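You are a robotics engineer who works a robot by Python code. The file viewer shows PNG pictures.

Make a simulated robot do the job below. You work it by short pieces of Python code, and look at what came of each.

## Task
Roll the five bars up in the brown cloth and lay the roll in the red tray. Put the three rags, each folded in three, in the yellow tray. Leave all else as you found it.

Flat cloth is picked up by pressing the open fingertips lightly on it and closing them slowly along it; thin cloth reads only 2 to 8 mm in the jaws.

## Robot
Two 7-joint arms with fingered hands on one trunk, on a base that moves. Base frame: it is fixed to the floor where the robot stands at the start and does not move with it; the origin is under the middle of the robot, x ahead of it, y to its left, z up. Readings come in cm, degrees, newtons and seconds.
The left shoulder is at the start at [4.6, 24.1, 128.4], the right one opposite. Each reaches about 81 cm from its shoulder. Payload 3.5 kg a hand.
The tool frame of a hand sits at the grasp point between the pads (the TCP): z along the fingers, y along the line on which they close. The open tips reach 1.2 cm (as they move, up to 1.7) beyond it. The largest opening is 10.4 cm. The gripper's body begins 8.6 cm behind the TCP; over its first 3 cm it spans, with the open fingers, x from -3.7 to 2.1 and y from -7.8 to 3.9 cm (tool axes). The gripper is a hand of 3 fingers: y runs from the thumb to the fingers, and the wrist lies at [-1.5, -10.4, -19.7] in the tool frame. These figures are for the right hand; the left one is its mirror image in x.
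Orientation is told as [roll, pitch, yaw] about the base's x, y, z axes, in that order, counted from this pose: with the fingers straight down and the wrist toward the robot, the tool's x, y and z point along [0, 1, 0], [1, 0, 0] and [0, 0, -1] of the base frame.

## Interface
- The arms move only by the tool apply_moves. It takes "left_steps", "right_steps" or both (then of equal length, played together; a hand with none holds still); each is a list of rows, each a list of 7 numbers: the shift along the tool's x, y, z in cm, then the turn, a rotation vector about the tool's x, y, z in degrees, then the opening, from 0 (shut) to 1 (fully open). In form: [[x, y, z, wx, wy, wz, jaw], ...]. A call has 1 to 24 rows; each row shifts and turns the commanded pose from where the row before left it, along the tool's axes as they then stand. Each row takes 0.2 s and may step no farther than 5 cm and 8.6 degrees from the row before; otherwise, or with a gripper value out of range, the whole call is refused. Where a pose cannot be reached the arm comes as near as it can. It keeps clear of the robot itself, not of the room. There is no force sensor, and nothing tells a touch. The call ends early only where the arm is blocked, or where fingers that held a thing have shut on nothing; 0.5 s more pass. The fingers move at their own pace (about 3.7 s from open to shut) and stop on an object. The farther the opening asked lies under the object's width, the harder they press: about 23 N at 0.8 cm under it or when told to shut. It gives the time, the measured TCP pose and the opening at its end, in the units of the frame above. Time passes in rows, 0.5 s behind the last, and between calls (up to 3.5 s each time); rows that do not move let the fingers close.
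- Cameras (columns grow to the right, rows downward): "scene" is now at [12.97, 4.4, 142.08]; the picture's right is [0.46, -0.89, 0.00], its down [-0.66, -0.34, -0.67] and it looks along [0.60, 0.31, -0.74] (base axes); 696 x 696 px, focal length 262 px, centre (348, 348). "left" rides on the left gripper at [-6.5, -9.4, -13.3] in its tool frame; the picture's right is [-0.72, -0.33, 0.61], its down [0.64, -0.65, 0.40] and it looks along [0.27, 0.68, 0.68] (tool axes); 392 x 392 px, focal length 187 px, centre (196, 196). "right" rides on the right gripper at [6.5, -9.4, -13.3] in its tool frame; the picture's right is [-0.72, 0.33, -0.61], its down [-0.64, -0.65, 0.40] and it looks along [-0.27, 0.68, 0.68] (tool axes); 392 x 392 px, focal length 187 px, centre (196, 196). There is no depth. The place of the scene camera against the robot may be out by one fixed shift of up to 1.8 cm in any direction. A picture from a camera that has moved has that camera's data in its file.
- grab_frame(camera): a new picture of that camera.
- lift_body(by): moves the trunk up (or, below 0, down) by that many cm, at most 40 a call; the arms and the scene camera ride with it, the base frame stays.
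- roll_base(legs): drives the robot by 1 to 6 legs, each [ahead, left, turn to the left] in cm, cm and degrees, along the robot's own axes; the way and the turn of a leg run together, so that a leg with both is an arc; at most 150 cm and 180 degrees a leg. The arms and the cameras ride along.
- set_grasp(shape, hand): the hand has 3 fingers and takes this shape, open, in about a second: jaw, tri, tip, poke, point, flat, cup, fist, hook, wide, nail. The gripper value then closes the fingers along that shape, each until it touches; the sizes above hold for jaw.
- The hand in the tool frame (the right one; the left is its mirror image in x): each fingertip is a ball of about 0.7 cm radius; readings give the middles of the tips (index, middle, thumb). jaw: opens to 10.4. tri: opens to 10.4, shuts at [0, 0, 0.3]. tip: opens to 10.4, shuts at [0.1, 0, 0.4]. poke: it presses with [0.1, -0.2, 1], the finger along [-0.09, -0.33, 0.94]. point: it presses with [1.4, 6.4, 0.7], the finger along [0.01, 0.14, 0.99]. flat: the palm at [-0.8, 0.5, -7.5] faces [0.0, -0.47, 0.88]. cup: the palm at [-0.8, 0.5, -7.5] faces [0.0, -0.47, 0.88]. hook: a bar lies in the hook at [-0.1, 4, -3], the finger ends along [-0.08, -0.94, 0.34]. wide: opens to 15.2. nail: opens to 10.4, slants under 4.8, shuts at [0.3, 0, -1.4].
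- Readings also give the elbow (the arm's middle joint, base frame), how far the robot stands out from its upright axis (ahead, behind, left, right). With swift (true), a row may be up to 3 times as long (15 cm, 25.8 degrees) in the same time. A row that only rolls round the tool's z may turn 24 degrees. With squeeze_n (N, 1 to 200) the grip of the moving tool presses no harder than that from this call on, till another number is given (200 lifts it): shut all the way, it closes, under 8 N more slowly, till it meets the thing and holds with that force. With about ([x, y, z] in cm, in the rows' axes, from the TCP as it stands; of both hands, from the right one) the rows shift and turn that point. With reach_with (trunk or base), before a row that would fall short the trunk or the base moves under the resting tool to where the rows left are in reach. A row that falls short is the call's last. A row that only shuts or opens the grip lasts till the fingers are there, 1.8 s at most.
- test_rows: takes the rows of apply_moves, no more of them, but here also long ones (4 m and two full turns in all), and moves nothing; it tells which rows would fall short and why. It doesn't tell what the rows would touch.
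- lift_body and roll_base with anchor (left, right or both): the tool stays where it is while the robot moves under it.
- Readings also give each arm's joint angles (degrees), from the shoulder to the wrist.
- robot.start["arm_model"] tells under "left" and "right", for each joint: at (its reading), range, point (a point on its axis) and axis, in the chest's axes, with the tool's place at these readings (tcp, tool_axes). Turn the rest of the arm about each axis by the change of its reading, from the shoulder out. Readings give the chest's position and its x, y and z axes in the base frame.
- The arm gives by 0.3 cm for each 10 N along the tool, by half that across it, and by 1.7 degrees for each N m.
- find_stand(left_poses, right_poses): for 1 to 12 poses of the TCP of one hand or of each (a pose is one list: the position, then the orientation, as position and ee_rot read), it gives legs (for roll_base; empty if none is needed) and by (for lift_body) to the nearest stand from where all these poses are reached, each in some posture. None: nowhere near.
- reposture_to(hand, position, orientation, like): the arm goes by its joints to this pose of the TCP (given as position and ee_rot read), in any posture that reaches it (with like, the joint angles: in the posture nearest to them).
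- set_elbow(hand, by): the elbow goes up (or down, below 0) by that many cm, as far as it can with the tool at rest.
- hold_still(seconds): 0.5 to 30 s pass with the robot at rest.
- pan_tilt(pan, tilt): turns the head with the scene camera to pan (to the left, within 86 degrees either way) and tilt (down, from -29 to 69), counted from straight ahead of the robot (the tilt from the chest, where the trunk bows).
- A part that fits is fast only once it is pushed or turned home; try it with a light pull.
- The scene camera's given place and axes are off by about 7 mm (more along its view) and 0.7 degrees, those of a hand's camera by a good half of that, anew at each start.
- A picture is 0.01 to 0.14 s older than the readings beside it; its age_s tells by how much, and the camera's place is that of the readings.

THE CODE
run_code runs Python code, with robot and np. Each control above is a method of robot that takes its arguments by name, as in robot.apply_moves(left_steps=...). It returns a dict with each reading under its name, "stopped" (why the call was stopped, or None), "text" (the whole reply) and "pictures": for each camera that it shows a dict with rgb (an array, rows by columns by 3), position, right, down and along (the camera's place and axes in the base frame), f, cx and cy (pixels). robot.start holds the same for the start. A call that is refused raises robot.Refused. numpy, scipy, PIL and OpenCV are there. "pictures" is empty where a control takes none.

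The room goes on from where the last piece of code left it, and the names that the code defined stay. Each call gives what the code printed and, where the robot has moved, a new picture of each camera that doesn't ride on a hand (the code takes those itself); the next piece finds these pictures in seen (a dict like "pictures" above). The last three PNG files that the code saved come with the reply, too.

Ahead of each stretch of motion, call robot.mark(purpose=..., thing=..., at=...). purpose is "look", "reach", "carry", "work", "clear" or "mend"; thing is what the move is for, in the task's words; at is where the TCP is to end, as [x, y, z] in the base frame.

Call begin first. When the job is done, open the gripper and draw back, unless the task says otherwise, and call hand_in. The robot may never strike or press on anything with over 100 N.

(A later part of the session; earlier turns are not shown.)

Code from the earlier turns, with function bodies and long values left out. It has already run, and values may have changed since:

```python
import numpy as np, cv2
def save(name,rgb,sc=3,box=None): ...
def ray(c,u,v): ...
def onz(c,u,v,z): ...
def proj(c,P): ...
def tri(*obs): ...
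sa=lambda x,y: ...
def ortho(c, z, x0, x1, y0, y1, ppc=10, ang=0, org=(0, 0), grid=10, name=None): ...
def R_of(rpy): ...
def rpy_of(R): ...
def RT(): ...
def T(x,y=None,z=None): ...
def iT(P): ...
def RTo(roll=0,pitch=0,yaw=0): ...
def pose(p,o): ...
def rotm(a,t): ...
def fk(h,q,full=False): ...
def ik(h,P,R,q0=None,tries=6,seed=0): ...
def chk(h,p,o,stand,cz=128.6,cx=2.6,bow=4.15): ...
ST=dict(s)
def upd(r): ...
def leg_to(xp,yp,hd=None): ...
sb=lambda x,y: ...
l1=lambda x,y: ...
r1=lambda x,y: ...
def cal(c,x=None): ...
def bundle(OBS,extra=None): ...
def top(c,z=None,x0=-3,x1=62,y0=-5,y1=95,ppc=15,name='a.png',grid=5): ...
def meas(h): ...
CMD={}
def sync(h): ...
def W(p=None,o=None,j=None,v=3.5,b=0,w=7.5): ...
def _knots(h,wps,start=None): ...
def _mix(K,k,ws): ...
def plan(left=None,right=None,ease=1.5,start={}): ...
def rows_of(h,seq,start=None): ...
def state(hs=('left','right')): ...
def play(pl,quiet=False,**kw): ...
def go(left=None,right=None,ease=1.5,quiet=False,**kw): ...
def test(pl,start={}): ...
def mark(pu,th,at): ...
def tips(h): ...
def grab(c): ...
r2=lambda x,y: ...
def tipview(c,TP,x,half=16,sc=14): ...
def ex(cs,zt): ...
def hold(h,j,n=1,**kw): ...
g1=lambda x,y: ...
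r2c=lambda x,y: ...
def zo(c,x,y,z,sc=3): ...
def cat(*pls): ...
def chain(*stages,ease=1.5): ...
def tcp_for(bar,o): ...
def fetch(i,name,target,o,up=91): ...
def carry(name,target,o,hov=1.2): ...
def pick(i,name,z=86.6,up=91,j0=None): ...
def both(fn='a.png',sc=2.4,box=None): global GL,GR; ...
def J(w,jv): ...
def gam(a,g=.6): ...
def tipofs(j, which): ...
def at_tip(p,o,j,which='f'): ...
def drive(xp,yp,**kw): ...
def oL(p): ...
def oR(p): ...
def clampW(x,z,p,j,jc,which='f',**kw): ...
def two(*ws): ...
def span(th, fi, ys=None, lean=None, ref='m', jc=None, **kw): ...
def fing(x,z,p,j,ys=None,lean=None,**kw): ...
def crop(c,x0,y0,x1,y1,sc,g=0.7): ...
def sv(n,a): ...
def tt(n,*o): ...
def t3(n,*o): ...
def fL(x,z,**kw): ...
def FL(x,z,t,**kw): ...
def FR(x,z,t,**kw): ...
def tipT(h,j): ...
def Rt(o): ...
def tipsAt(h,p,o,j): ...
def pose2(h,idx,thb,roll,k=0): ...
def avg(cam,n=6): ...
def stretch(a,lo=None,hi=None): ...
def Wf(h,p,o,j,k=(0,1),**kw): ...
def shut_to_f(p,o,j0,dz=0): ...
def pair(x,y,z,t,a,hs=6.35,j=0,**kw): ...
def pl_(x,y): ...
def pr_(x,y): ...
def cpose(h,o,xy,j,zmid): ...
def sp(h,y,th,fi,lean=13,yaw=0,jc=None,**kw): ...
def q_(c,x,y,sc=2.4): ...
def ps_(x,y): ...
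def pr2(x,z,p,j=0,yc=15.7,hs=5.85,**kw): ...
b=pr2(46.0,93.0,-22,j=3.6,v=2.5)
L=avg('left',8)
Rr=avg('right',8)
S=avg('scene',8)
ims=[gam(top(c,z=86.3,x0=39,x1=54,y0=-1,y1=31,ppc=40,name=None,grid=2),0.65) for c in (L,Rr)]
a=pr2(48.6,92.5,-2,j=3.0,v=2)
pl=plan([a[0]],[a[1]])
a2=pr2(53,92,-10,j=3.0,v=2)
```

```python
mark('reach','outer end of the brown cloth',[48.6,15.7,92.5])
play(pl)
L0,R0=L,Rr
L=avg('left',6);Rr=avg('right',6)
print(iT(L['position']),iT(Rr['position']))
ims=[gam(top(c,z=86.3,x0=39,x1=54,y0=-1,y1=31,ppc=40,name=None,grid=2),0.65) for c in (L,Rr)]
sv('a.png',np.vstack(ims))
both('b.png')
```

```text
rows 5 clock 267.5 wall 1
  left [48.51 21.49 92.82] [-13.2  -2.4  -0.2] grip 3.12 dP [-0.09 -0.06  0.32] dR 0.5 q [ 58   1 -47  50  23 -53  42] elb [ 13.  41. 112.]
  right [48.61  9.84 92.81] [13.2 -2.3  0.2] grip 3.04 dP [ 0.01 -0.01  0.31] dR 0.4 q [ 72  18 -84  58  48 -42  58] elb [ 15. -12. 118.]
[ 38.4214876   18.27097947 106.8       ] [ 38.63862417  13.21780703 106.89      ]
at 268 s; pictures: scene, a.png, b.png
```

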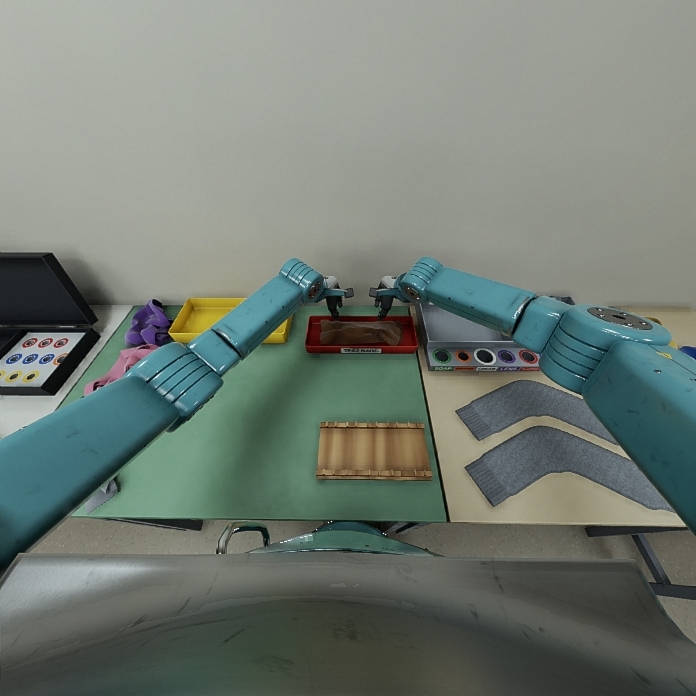

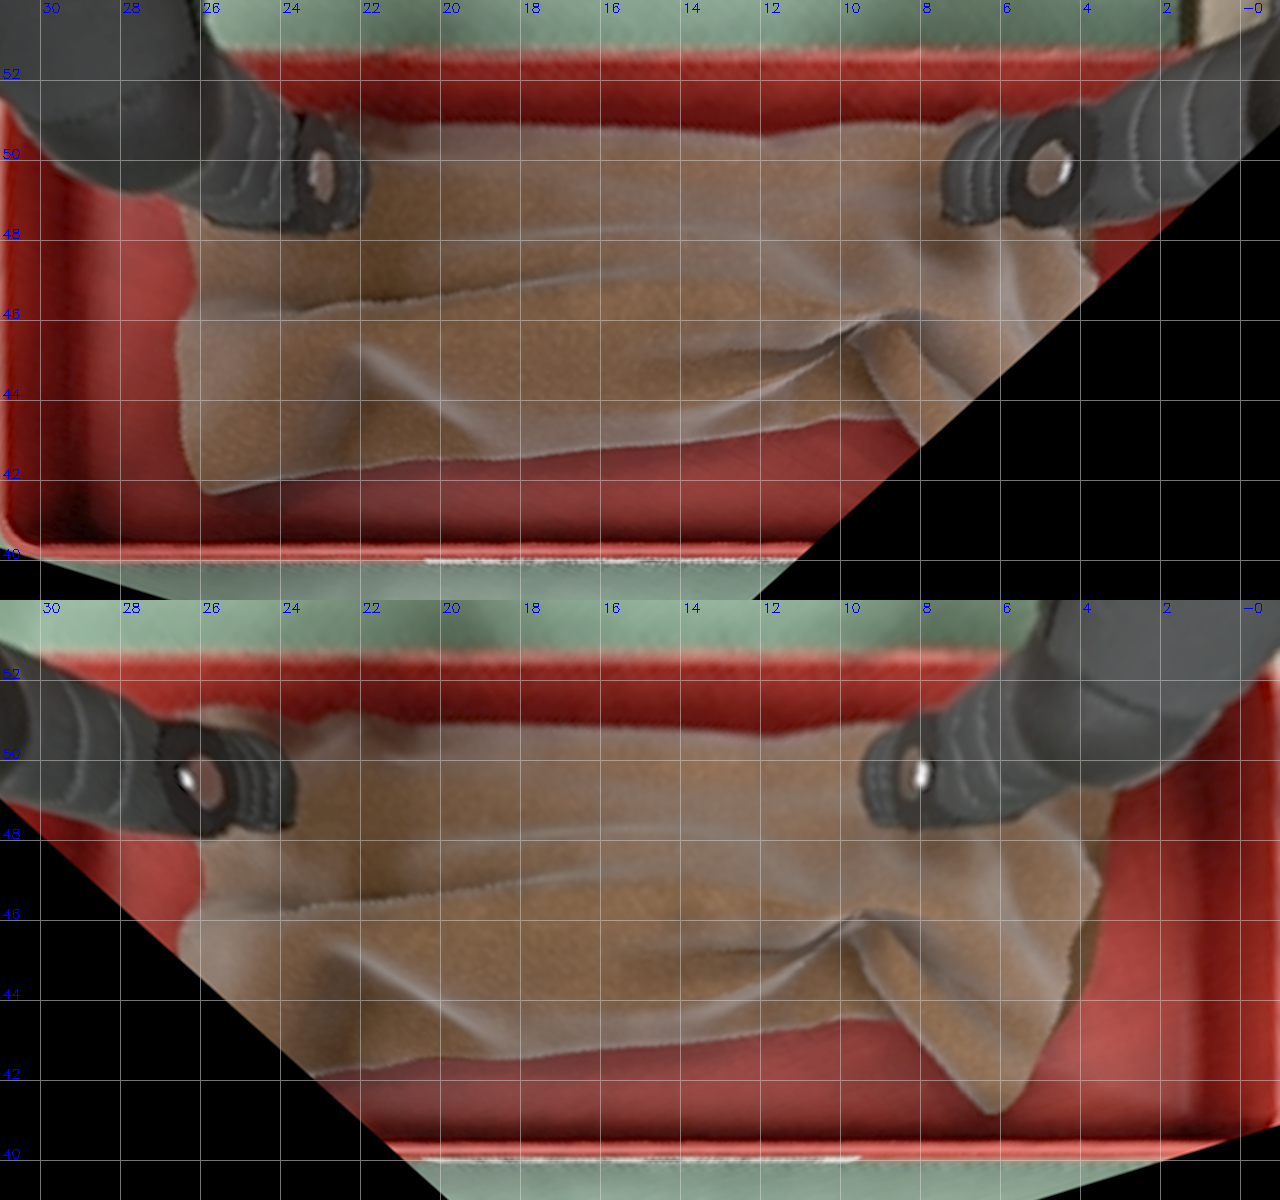

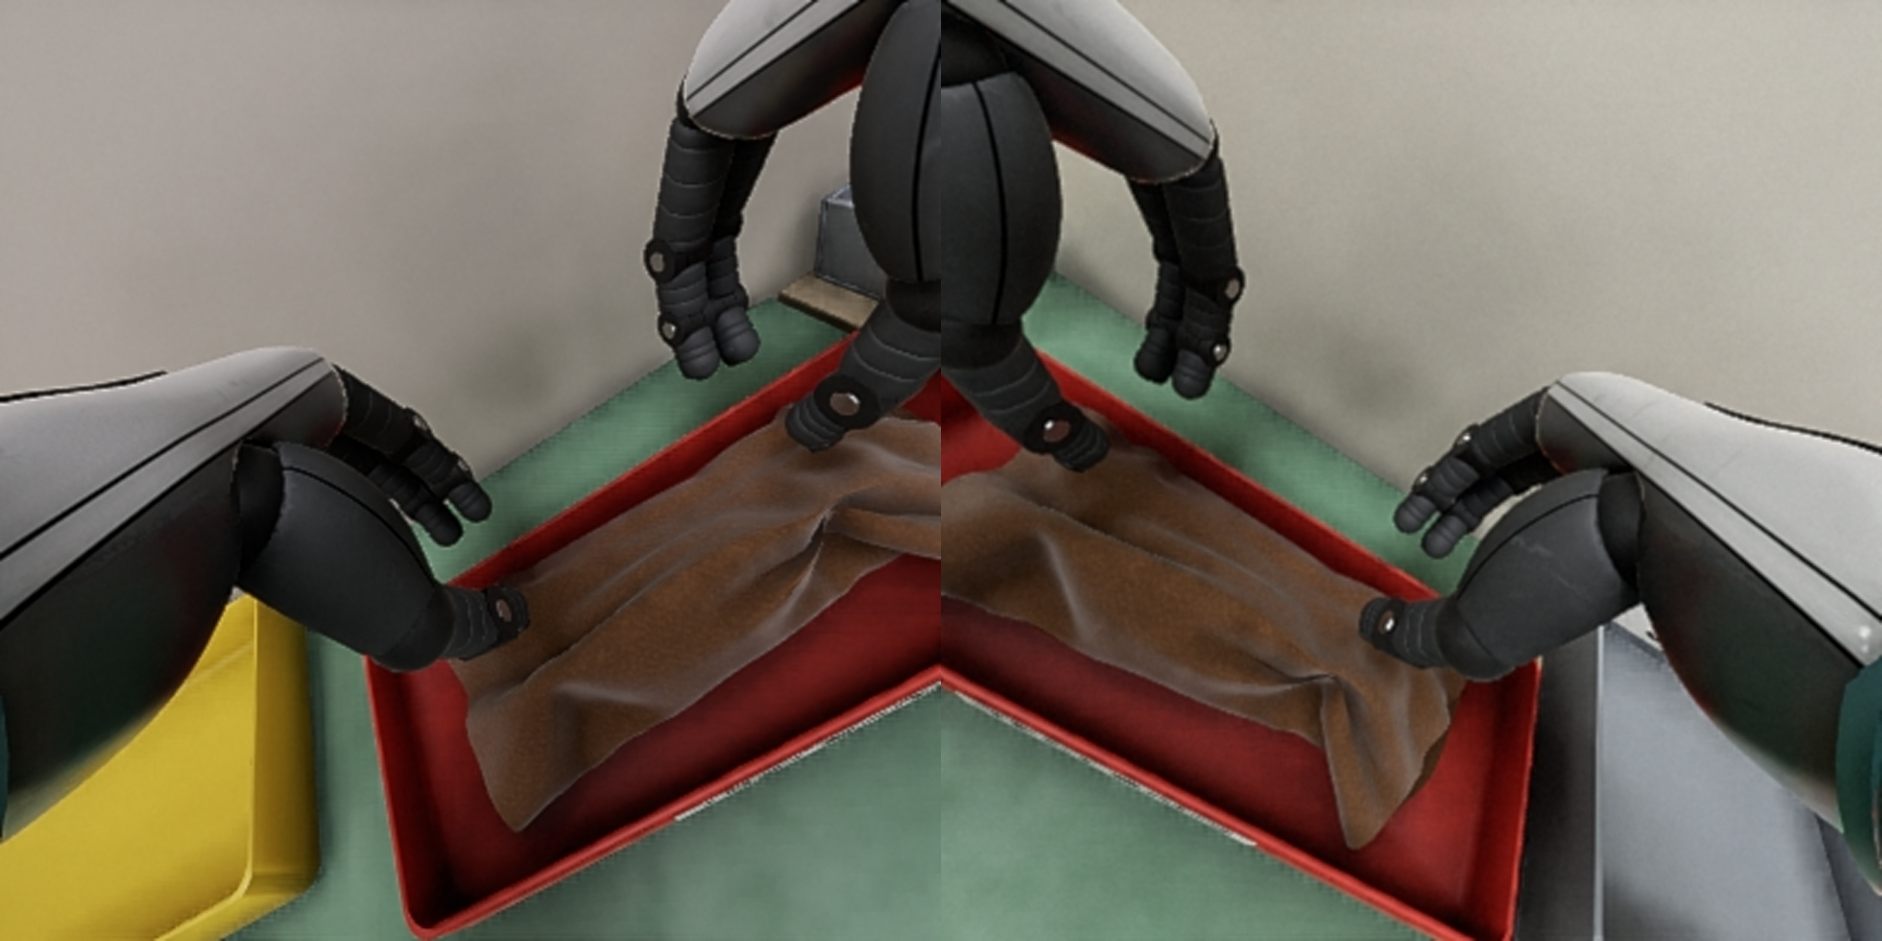

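```python
def two(th,fi,yc=15.7,hs=5.85,dz=0,**kw):
    th=np.array(th,float)+[0,dz];fi=np.array(fi,float)+[0,dz]
    return sp('left',yc+hs,th,fi,**kw),sp('right',yc-hs,th,fi,**kw)
def rep():
    for h in('left','right'):
        t=np.array(ST[h+'_fingertips']); 
        print(h,'tips',tips(h).round(2).tolist(),'defl',(t-tipT(h,CMD[h][2])).round(2).tolist())
rep()
a=two((45.7,88.0),(50.2,87.3),dz=-0.3,show=True,v=1.5)
mark('reach','outer end of the brown cloth',[48,15.7,87.8])
go([a[0]],[a[1]]);rep();both('a.png')
```

```text
left tips [[50.69, 20.81, 92.64], [50.88, 22.52, 92.21], [46.2, 21.44, 92.46]] defl [[0.01, -0.03, 0.04], [0.08, 0.13, 0.07], [0.01, -0.08, -0.07]]
right tips [[50.79, 10.45, 92.63], [50.81, 8.86, 92.21], [46.28, 9.9, 92.4]] defl [[-0.08, -0.02, 0.02], [-0.02, -0.02, 0.06], [-0.01, -0.09, -0.02]]
left [48.02 87.82  5.24  3.1 ]
right [48.02 87.82  5.24  3.1 ]
rows 5 clock 269.1 wall 3
  left [48.01 21.55 88.24] [-13.1   4.8  -0.2] grip 3.12 dP [-0.01 -0.    0.42] dR 0.5 q [ 65  -6 -55  25  39 -44  34] elb [ 14.  38. 116.]
  right [48.04  9.87 88.22] [13.3  4.8  0.2] grip 3.08 dP [0.02 0.02 0.4 ] dR 0.6 q [ 70  10 -83  41  61 -40  43] elb [ 15.  -8. 117.]
left tips [[50.15, 20.87, 87.78], [50.17, 22.52, 87.47], [45.67, 21.5, 88.17]] defl [[0.01, -0.08, 0.04], [-0.01, -0.04, -0.03], [0.01, -0.03, -0.07]]
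right tips [[50.29, 10.6, 87.79], [50.11, 8.91, 87.37], [45.68, 9.93, 88.1]] defl [[0.05, 0.03, 0.02], [0.0, -0.12, 0.05], [-0.01, -0.04, -0.02]]
at 269 s; pictures: scene, a.png
```

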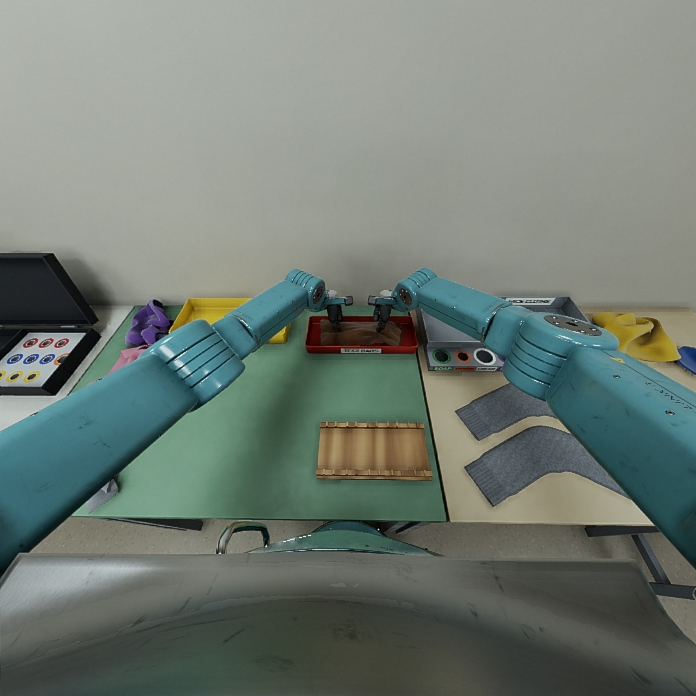

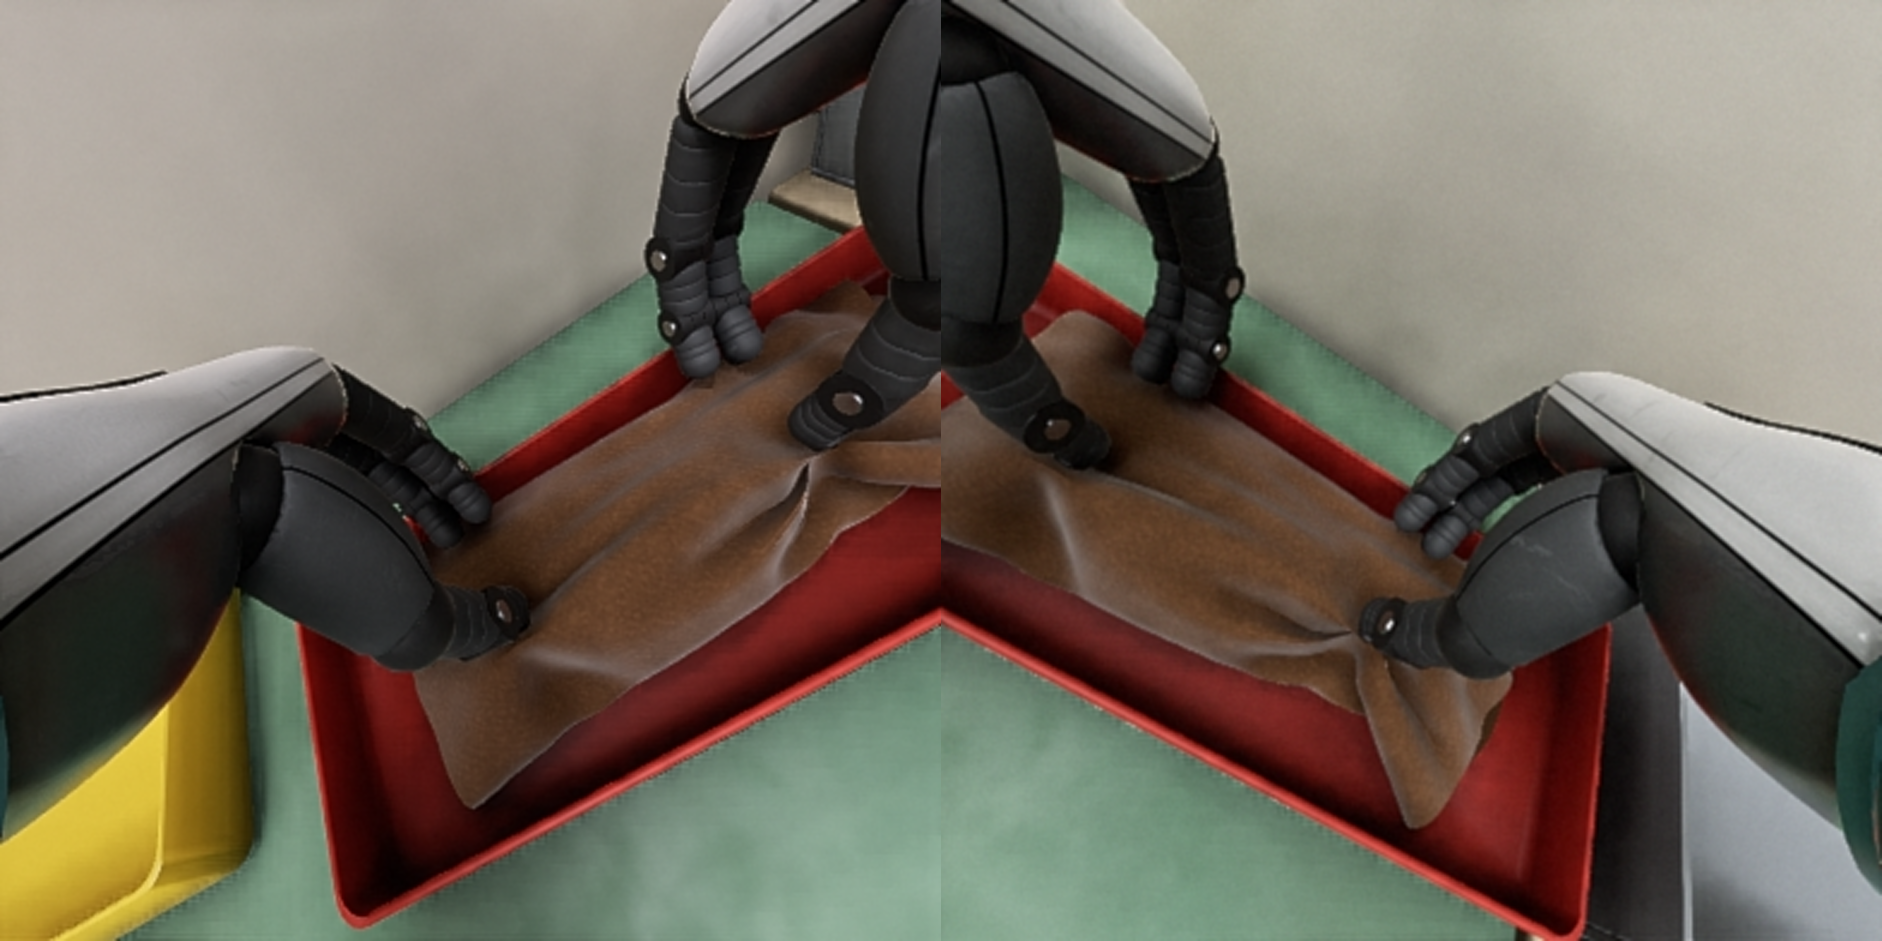

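```python
a=two((45.7,87.4),(50.1,86.9),dz=-0.4,show=True,v=1.5)
go([a[0]],[a[1]],ease=0.5);rep();both('a.png')
```

```text
left [47.95 87.22  2.77  2.97]
right [47.95 87.22  2.77  2.97]
rows 1 clock 269.8 wall 2
  left [48.1  21.54 88.01] [-13.    1.9  -0.1] grip 3.08 dP [ 0.15 -0.01  0.79] dR 0.9 q [ 63  -4 -57  31  35 -43  39] elb [ 14.  39. 114.]
  right [48.07  9.88 87.99] [12.9  1.9 -0. ] grip 3.04 dP [0.13 0.03 0.77] dR 0.9 q [ 69  12 -84  44  56 -38  48] elb [ 15.  -8. 116.]
left tips [[50.26, 20.87, 87.66], [50.07, 22.55, 87.4], [45.76, 21.49, 87.82]] defl [[0.01, -0.01, 0.04], [0.01, -0.19, -0.08], [0.01, -0.1, -0.07]]
right tips [[50.25, 10.54, 87.64], [50.06, 8.89, 87.48], [45.72, 9.94, 87.75]] defl [[-0.02, 0.01, 0.04], [0.03, -0.18, -0.17], [-0.01, -0.11, -0.02]]
at 270 s; pictures: scene, a.png
```

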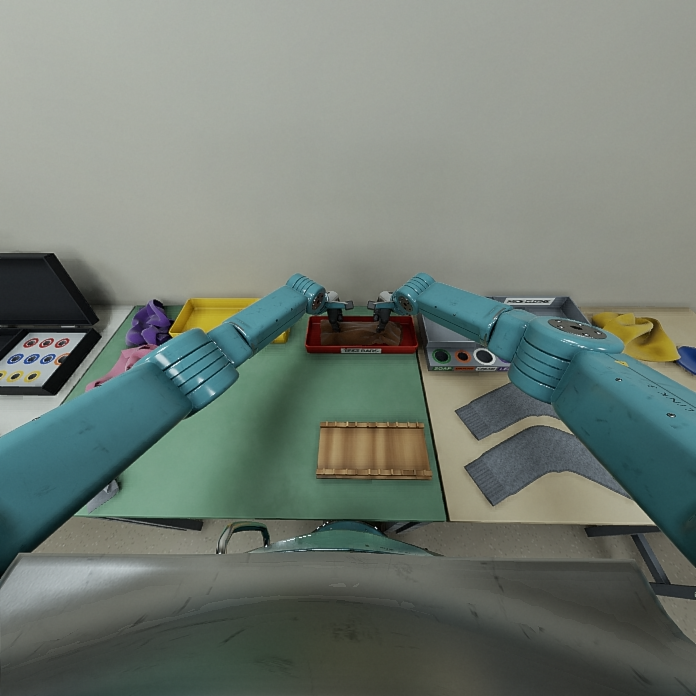

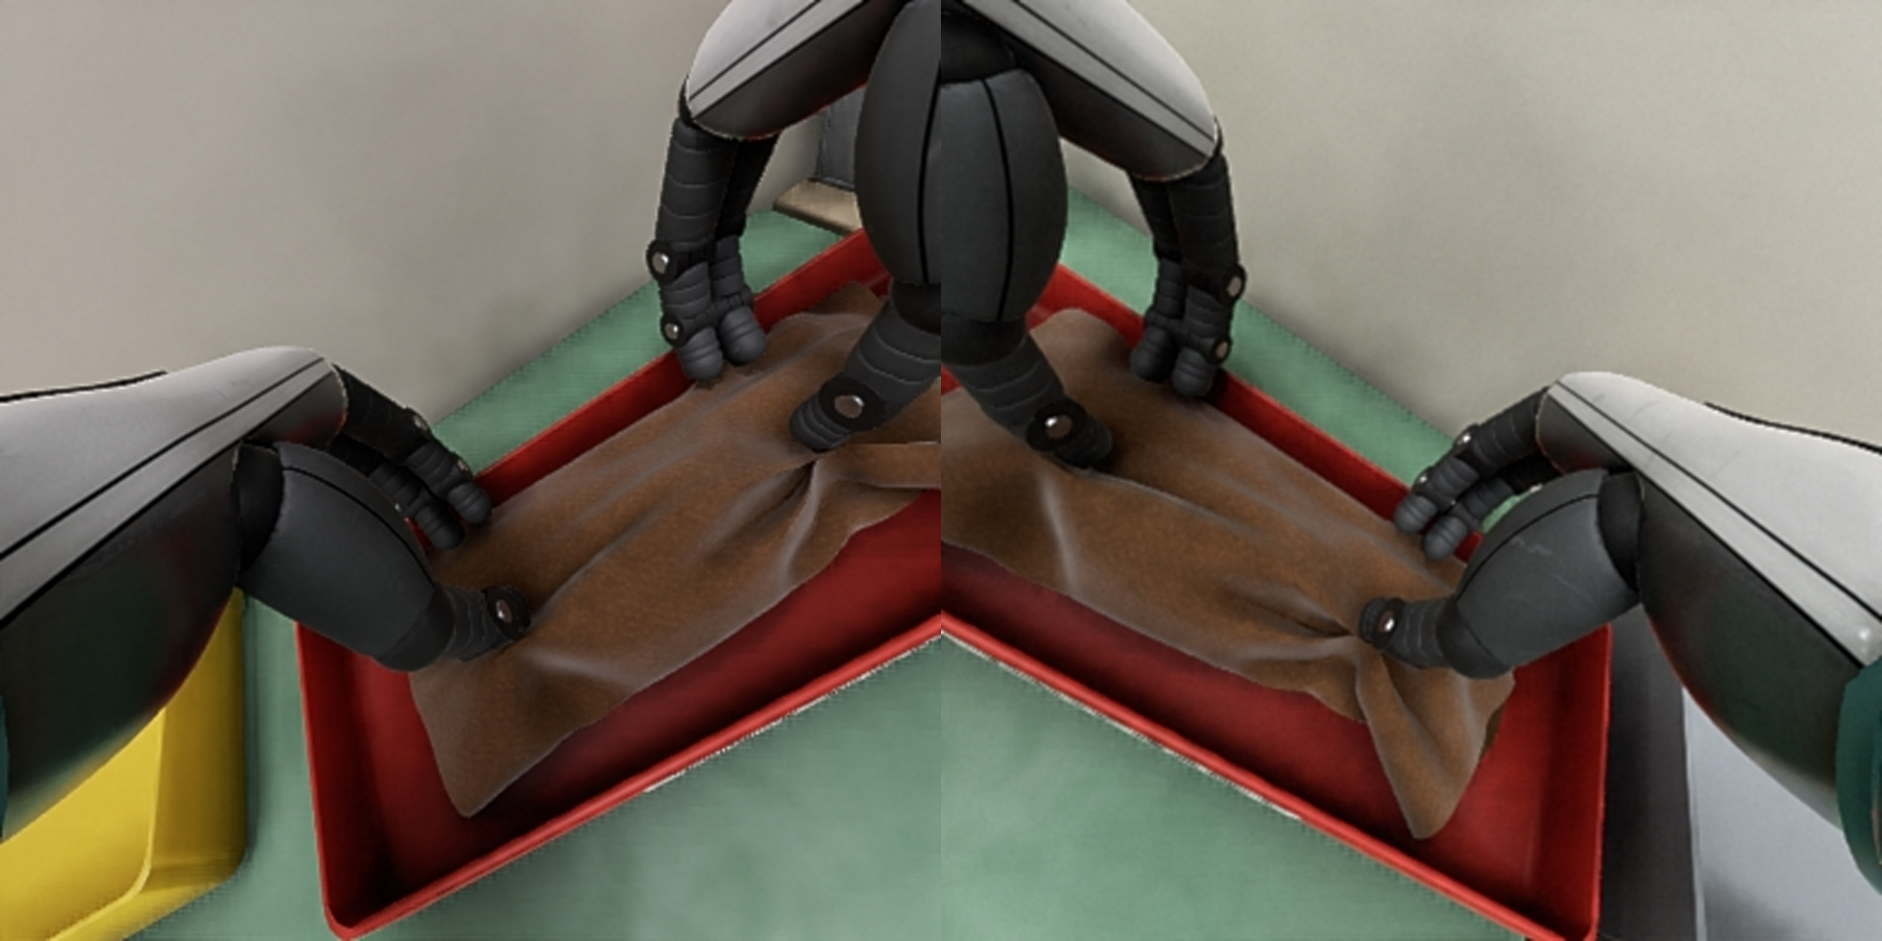

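```python
c=robot.start['pictures']['scene']; c=dict(c); c['name']='scene'
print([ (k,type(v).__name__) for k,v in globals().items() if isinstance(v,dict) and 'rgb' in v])
sv('a.png',gam(top(c,z=84.2,x0=-3,x1=62,y0=-5,y1=95,ppc=16,name=None),0.8))
```

```text
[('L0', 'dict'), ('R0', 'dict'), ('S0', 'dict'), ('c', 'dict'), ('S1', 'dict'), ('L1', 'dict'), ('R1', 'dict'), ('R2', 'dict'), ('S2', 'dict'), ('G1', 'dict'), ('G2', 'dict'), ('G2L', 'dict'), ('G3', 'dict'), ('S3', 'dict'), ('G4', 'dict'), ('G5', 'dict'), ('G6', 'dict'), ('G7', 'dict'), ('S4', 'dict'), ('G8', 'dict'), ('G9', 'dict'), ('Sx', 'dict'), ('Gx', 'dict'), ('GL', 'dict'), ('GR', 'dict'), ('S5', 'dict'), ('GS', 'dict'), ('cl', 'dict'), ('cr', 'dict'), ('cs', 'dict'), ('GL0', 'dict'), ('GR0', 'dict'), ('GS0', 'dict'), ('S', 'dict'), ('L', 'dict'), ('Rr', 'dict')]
at 270 s; pictures: a.png
```

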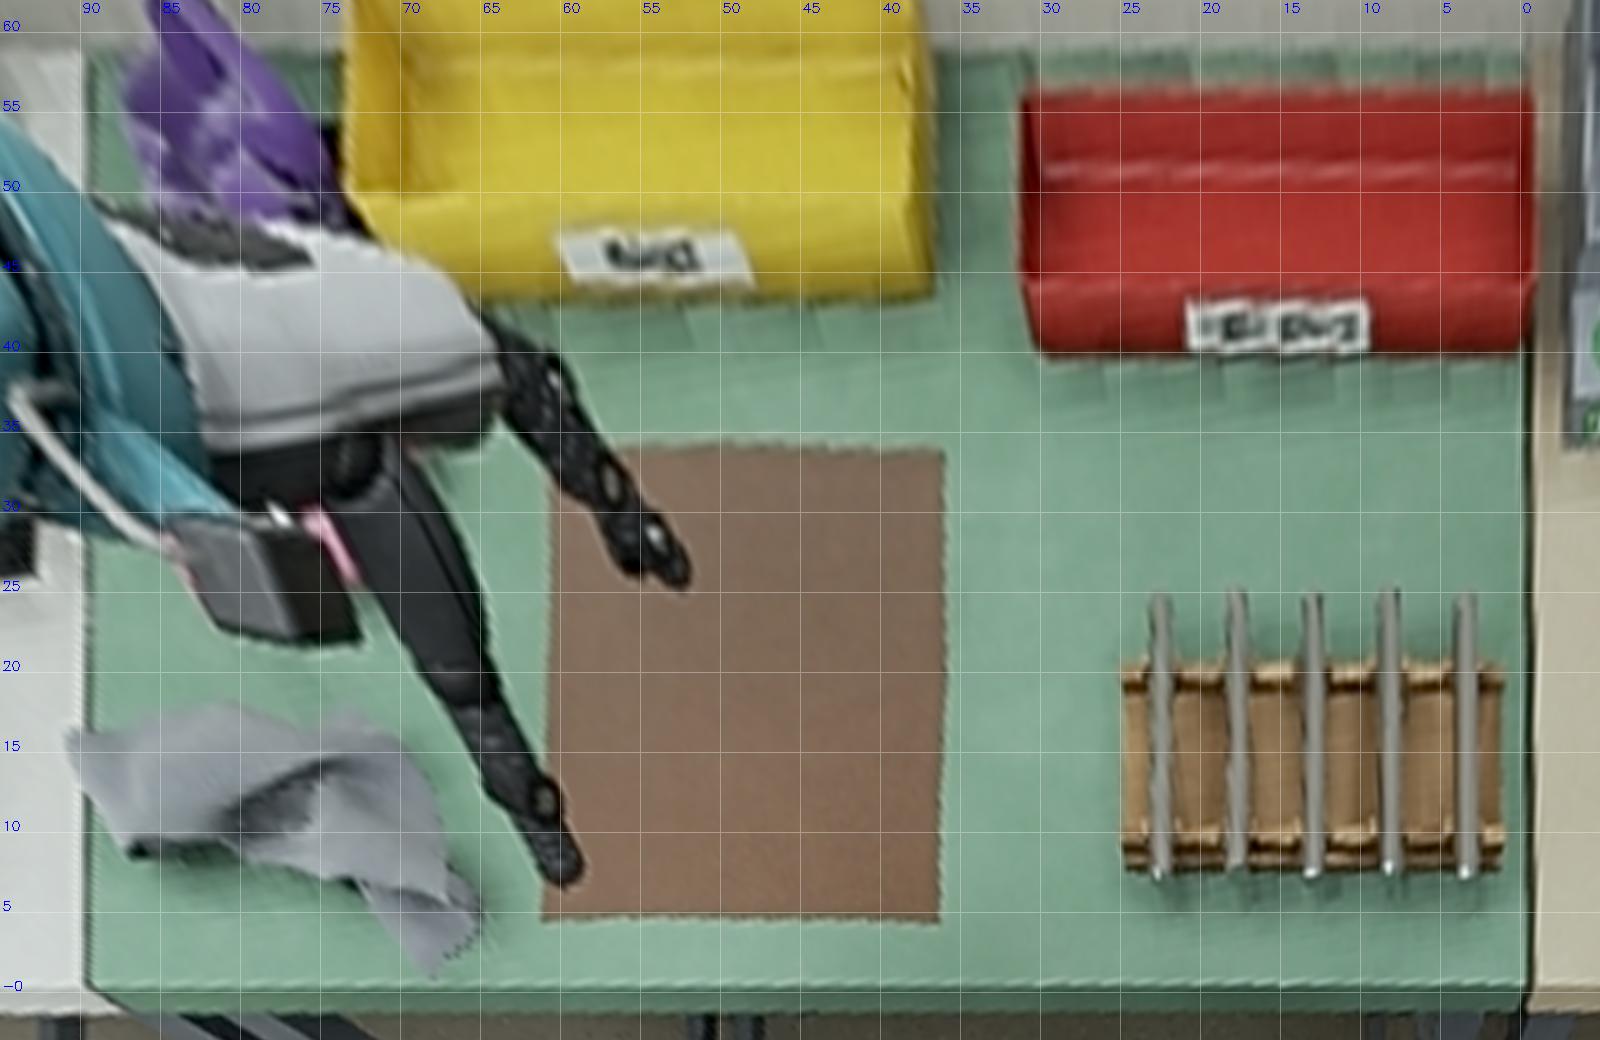

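```python
a=two((45.0,86.9),(50.2,86.9),show=True,v=1.5)
go([a[0]],[a[1]],ease=0.5);rep();both('a.png')
```

```text
left [47.6  87.38 -3.16  3.74]
right [47.6  87.38 -3.16  3.74]
rows 2 clock 270.8 wall 3
  left [47.47 21.54 87.65] [-12.7  -3.3  -0.2] grip 3.74 dP [-0.13 -0.01  0.27] dR 0.4 q [ 59   3 -62  45  27 -43  51] elb [ 13.  42. 112.]
  right [47.48  9.89 87.69] [13.1 -3.5 -0.2] grip 3.82 dP [-0.12  0.04  0.31] dR 0.4 q [ 68  17 -88  55  42 -36  64] elb [ 14. -11. 116.]
left tips [[50.05, 20.84, 87.61], [50.25, 22.49, 87.18], [44.86, 21.49, 87.25]] defl [[-0.03, -0.0, -0.05], [-0.02, 0.17, 0.02], [0.0, -0.01, -0.08]]
right tips [[50.09, 10.59, 87.62], [50.3, 8.92, 87.28], [44.83, 9.95, 87.24]] defl [[0.04, 0.03, 0.0], [0.03, 0.22, -0.03], [-0.01, -0.05, -0.05]]
at 271 s; pictures: scene, a.png
```

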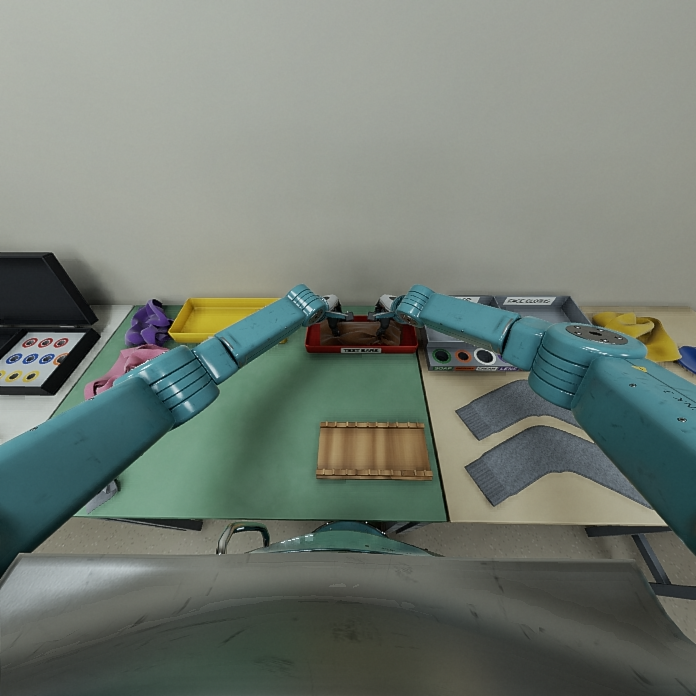

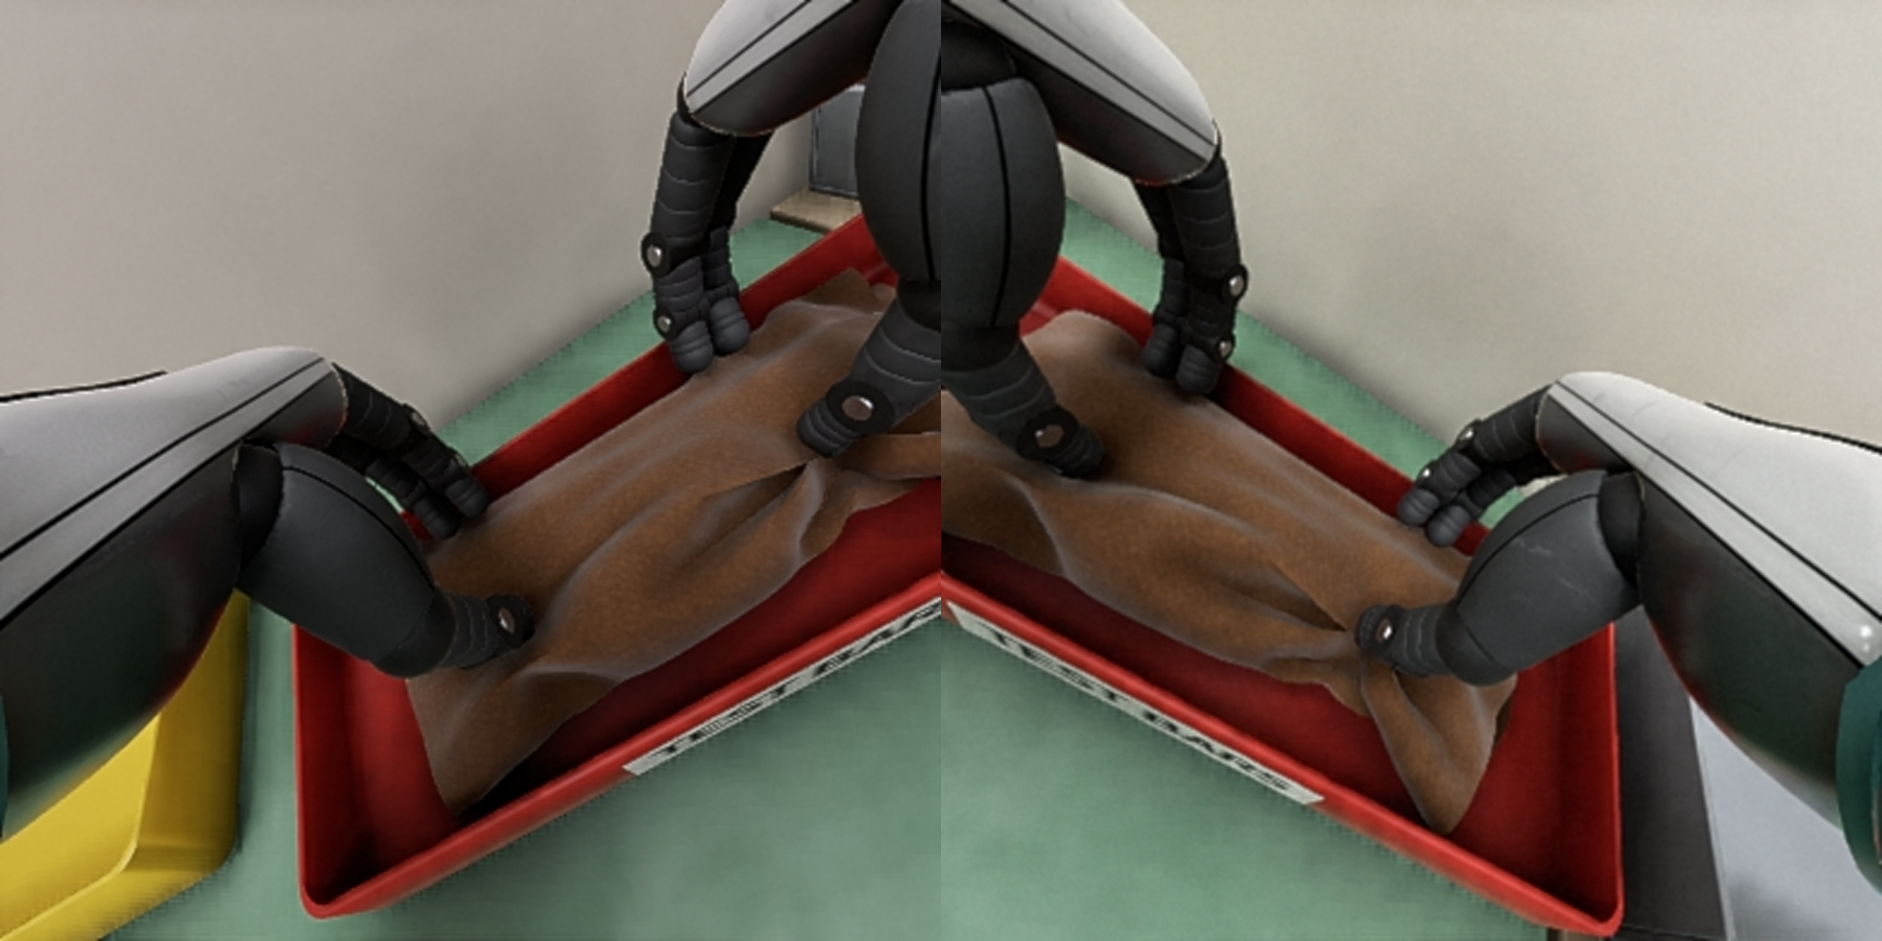

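```python
mark('work','outer end of the brown cloth',[45.8,15.7,87.1])
a=two((45.0,86.65),(50.2,86.7),v=1.5)
b=two((45.1,86.65),(46.55,86.7),v=1.5,jc=0,show=True)
pl=chain(dict(left=[a[0]],right=[a[1]],ease=0.5),dict(left=[J(b[0],0.3)],right=[J(b[1],0.3)],ease=0.5),dict(n=1,left=0,right=0))
play(pl);rep();both('a.png')
```

```text
left [ 4.574e+01  8.714e+01 -1.336e+01 -3.000e-02]
right [ 4.574e+01  8.714e+01 -1.336e+01 -3.000e-02]
rows 15 clock 274.3 wall 16
  left [45.75 21.63 87.35] [-12.9 -13.4  -0.2] grip 0.23 dP [0.01 0.08 0.21] dR 0.2 q [ 50   9 -62  62   7 -42  65] elb [ 10.  45. 108.]
  right [45.75  9.84 87.43] [ 13.  -13.6   0. ] grip 0.7 dP [ 0.01 -0.01  0.29] dR 0.2 q [ 60  23 -83  69  14 -38  82] elb [ 12. -14. 113.]
left tips [[46.11, 20.69, 87.46], [46.34, 22.7, 87.02], [45.92, 21.7, 87.45]] defl [[-0.32, -0.32, -0.19], [0.04, -0.21, -0.17], [0.05, 0.94, -0.41]]
right tips [[46.73, 10.2, 87.45], [46.59, 8.74, 87.17], [45.69, 9.71, 87.31]] defl [[-0.3, 0.26, -0.09], [-0.07, 0.06, -0.19], [-0.15, 0.67, -0.27]]
at 274 s; pictures: scene, a.png
```

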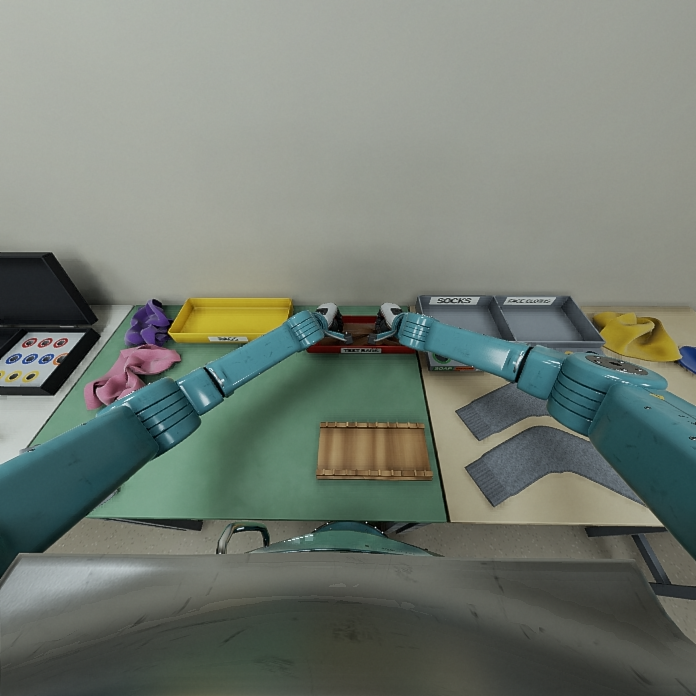

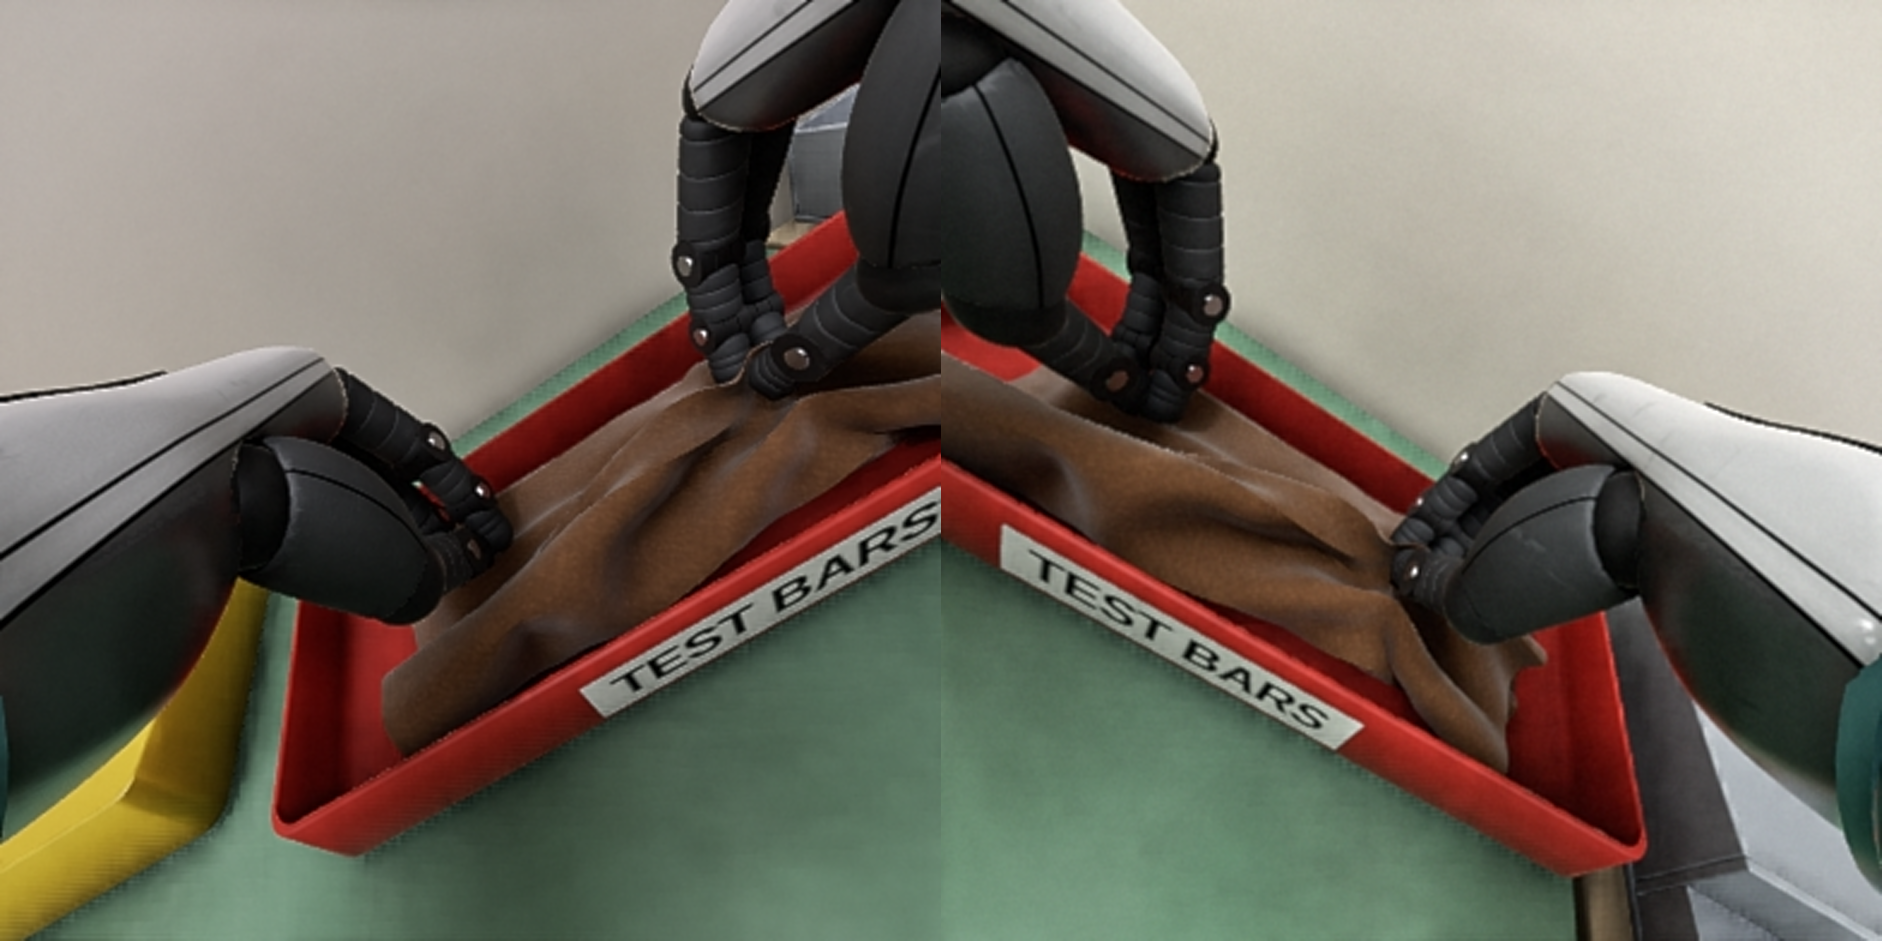

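```python
L=avg('left',6);Rr=avg('right',6)
print(iT(L['position']),iT(Rr['position']))
ims=[gam(top(c,z=86.5,x0=39,x1=54,y0=-1,y1=31,ppc=40,name=None,grid=2),0.6) for c in (L,Rr)]
sv('a.png',np.vstack(ims))
sv('b.png',np.hstack([crop(L,150,110,392,330,3.9,0.55),crop(Rr,0,110,242,330,3.9,0.55)]))
```

```text
[33.15388325 18.34058138 99.13      ] [33.24157978 13.27535589 99.25      ]
at 274 s; pictures: a.png, b.png
```

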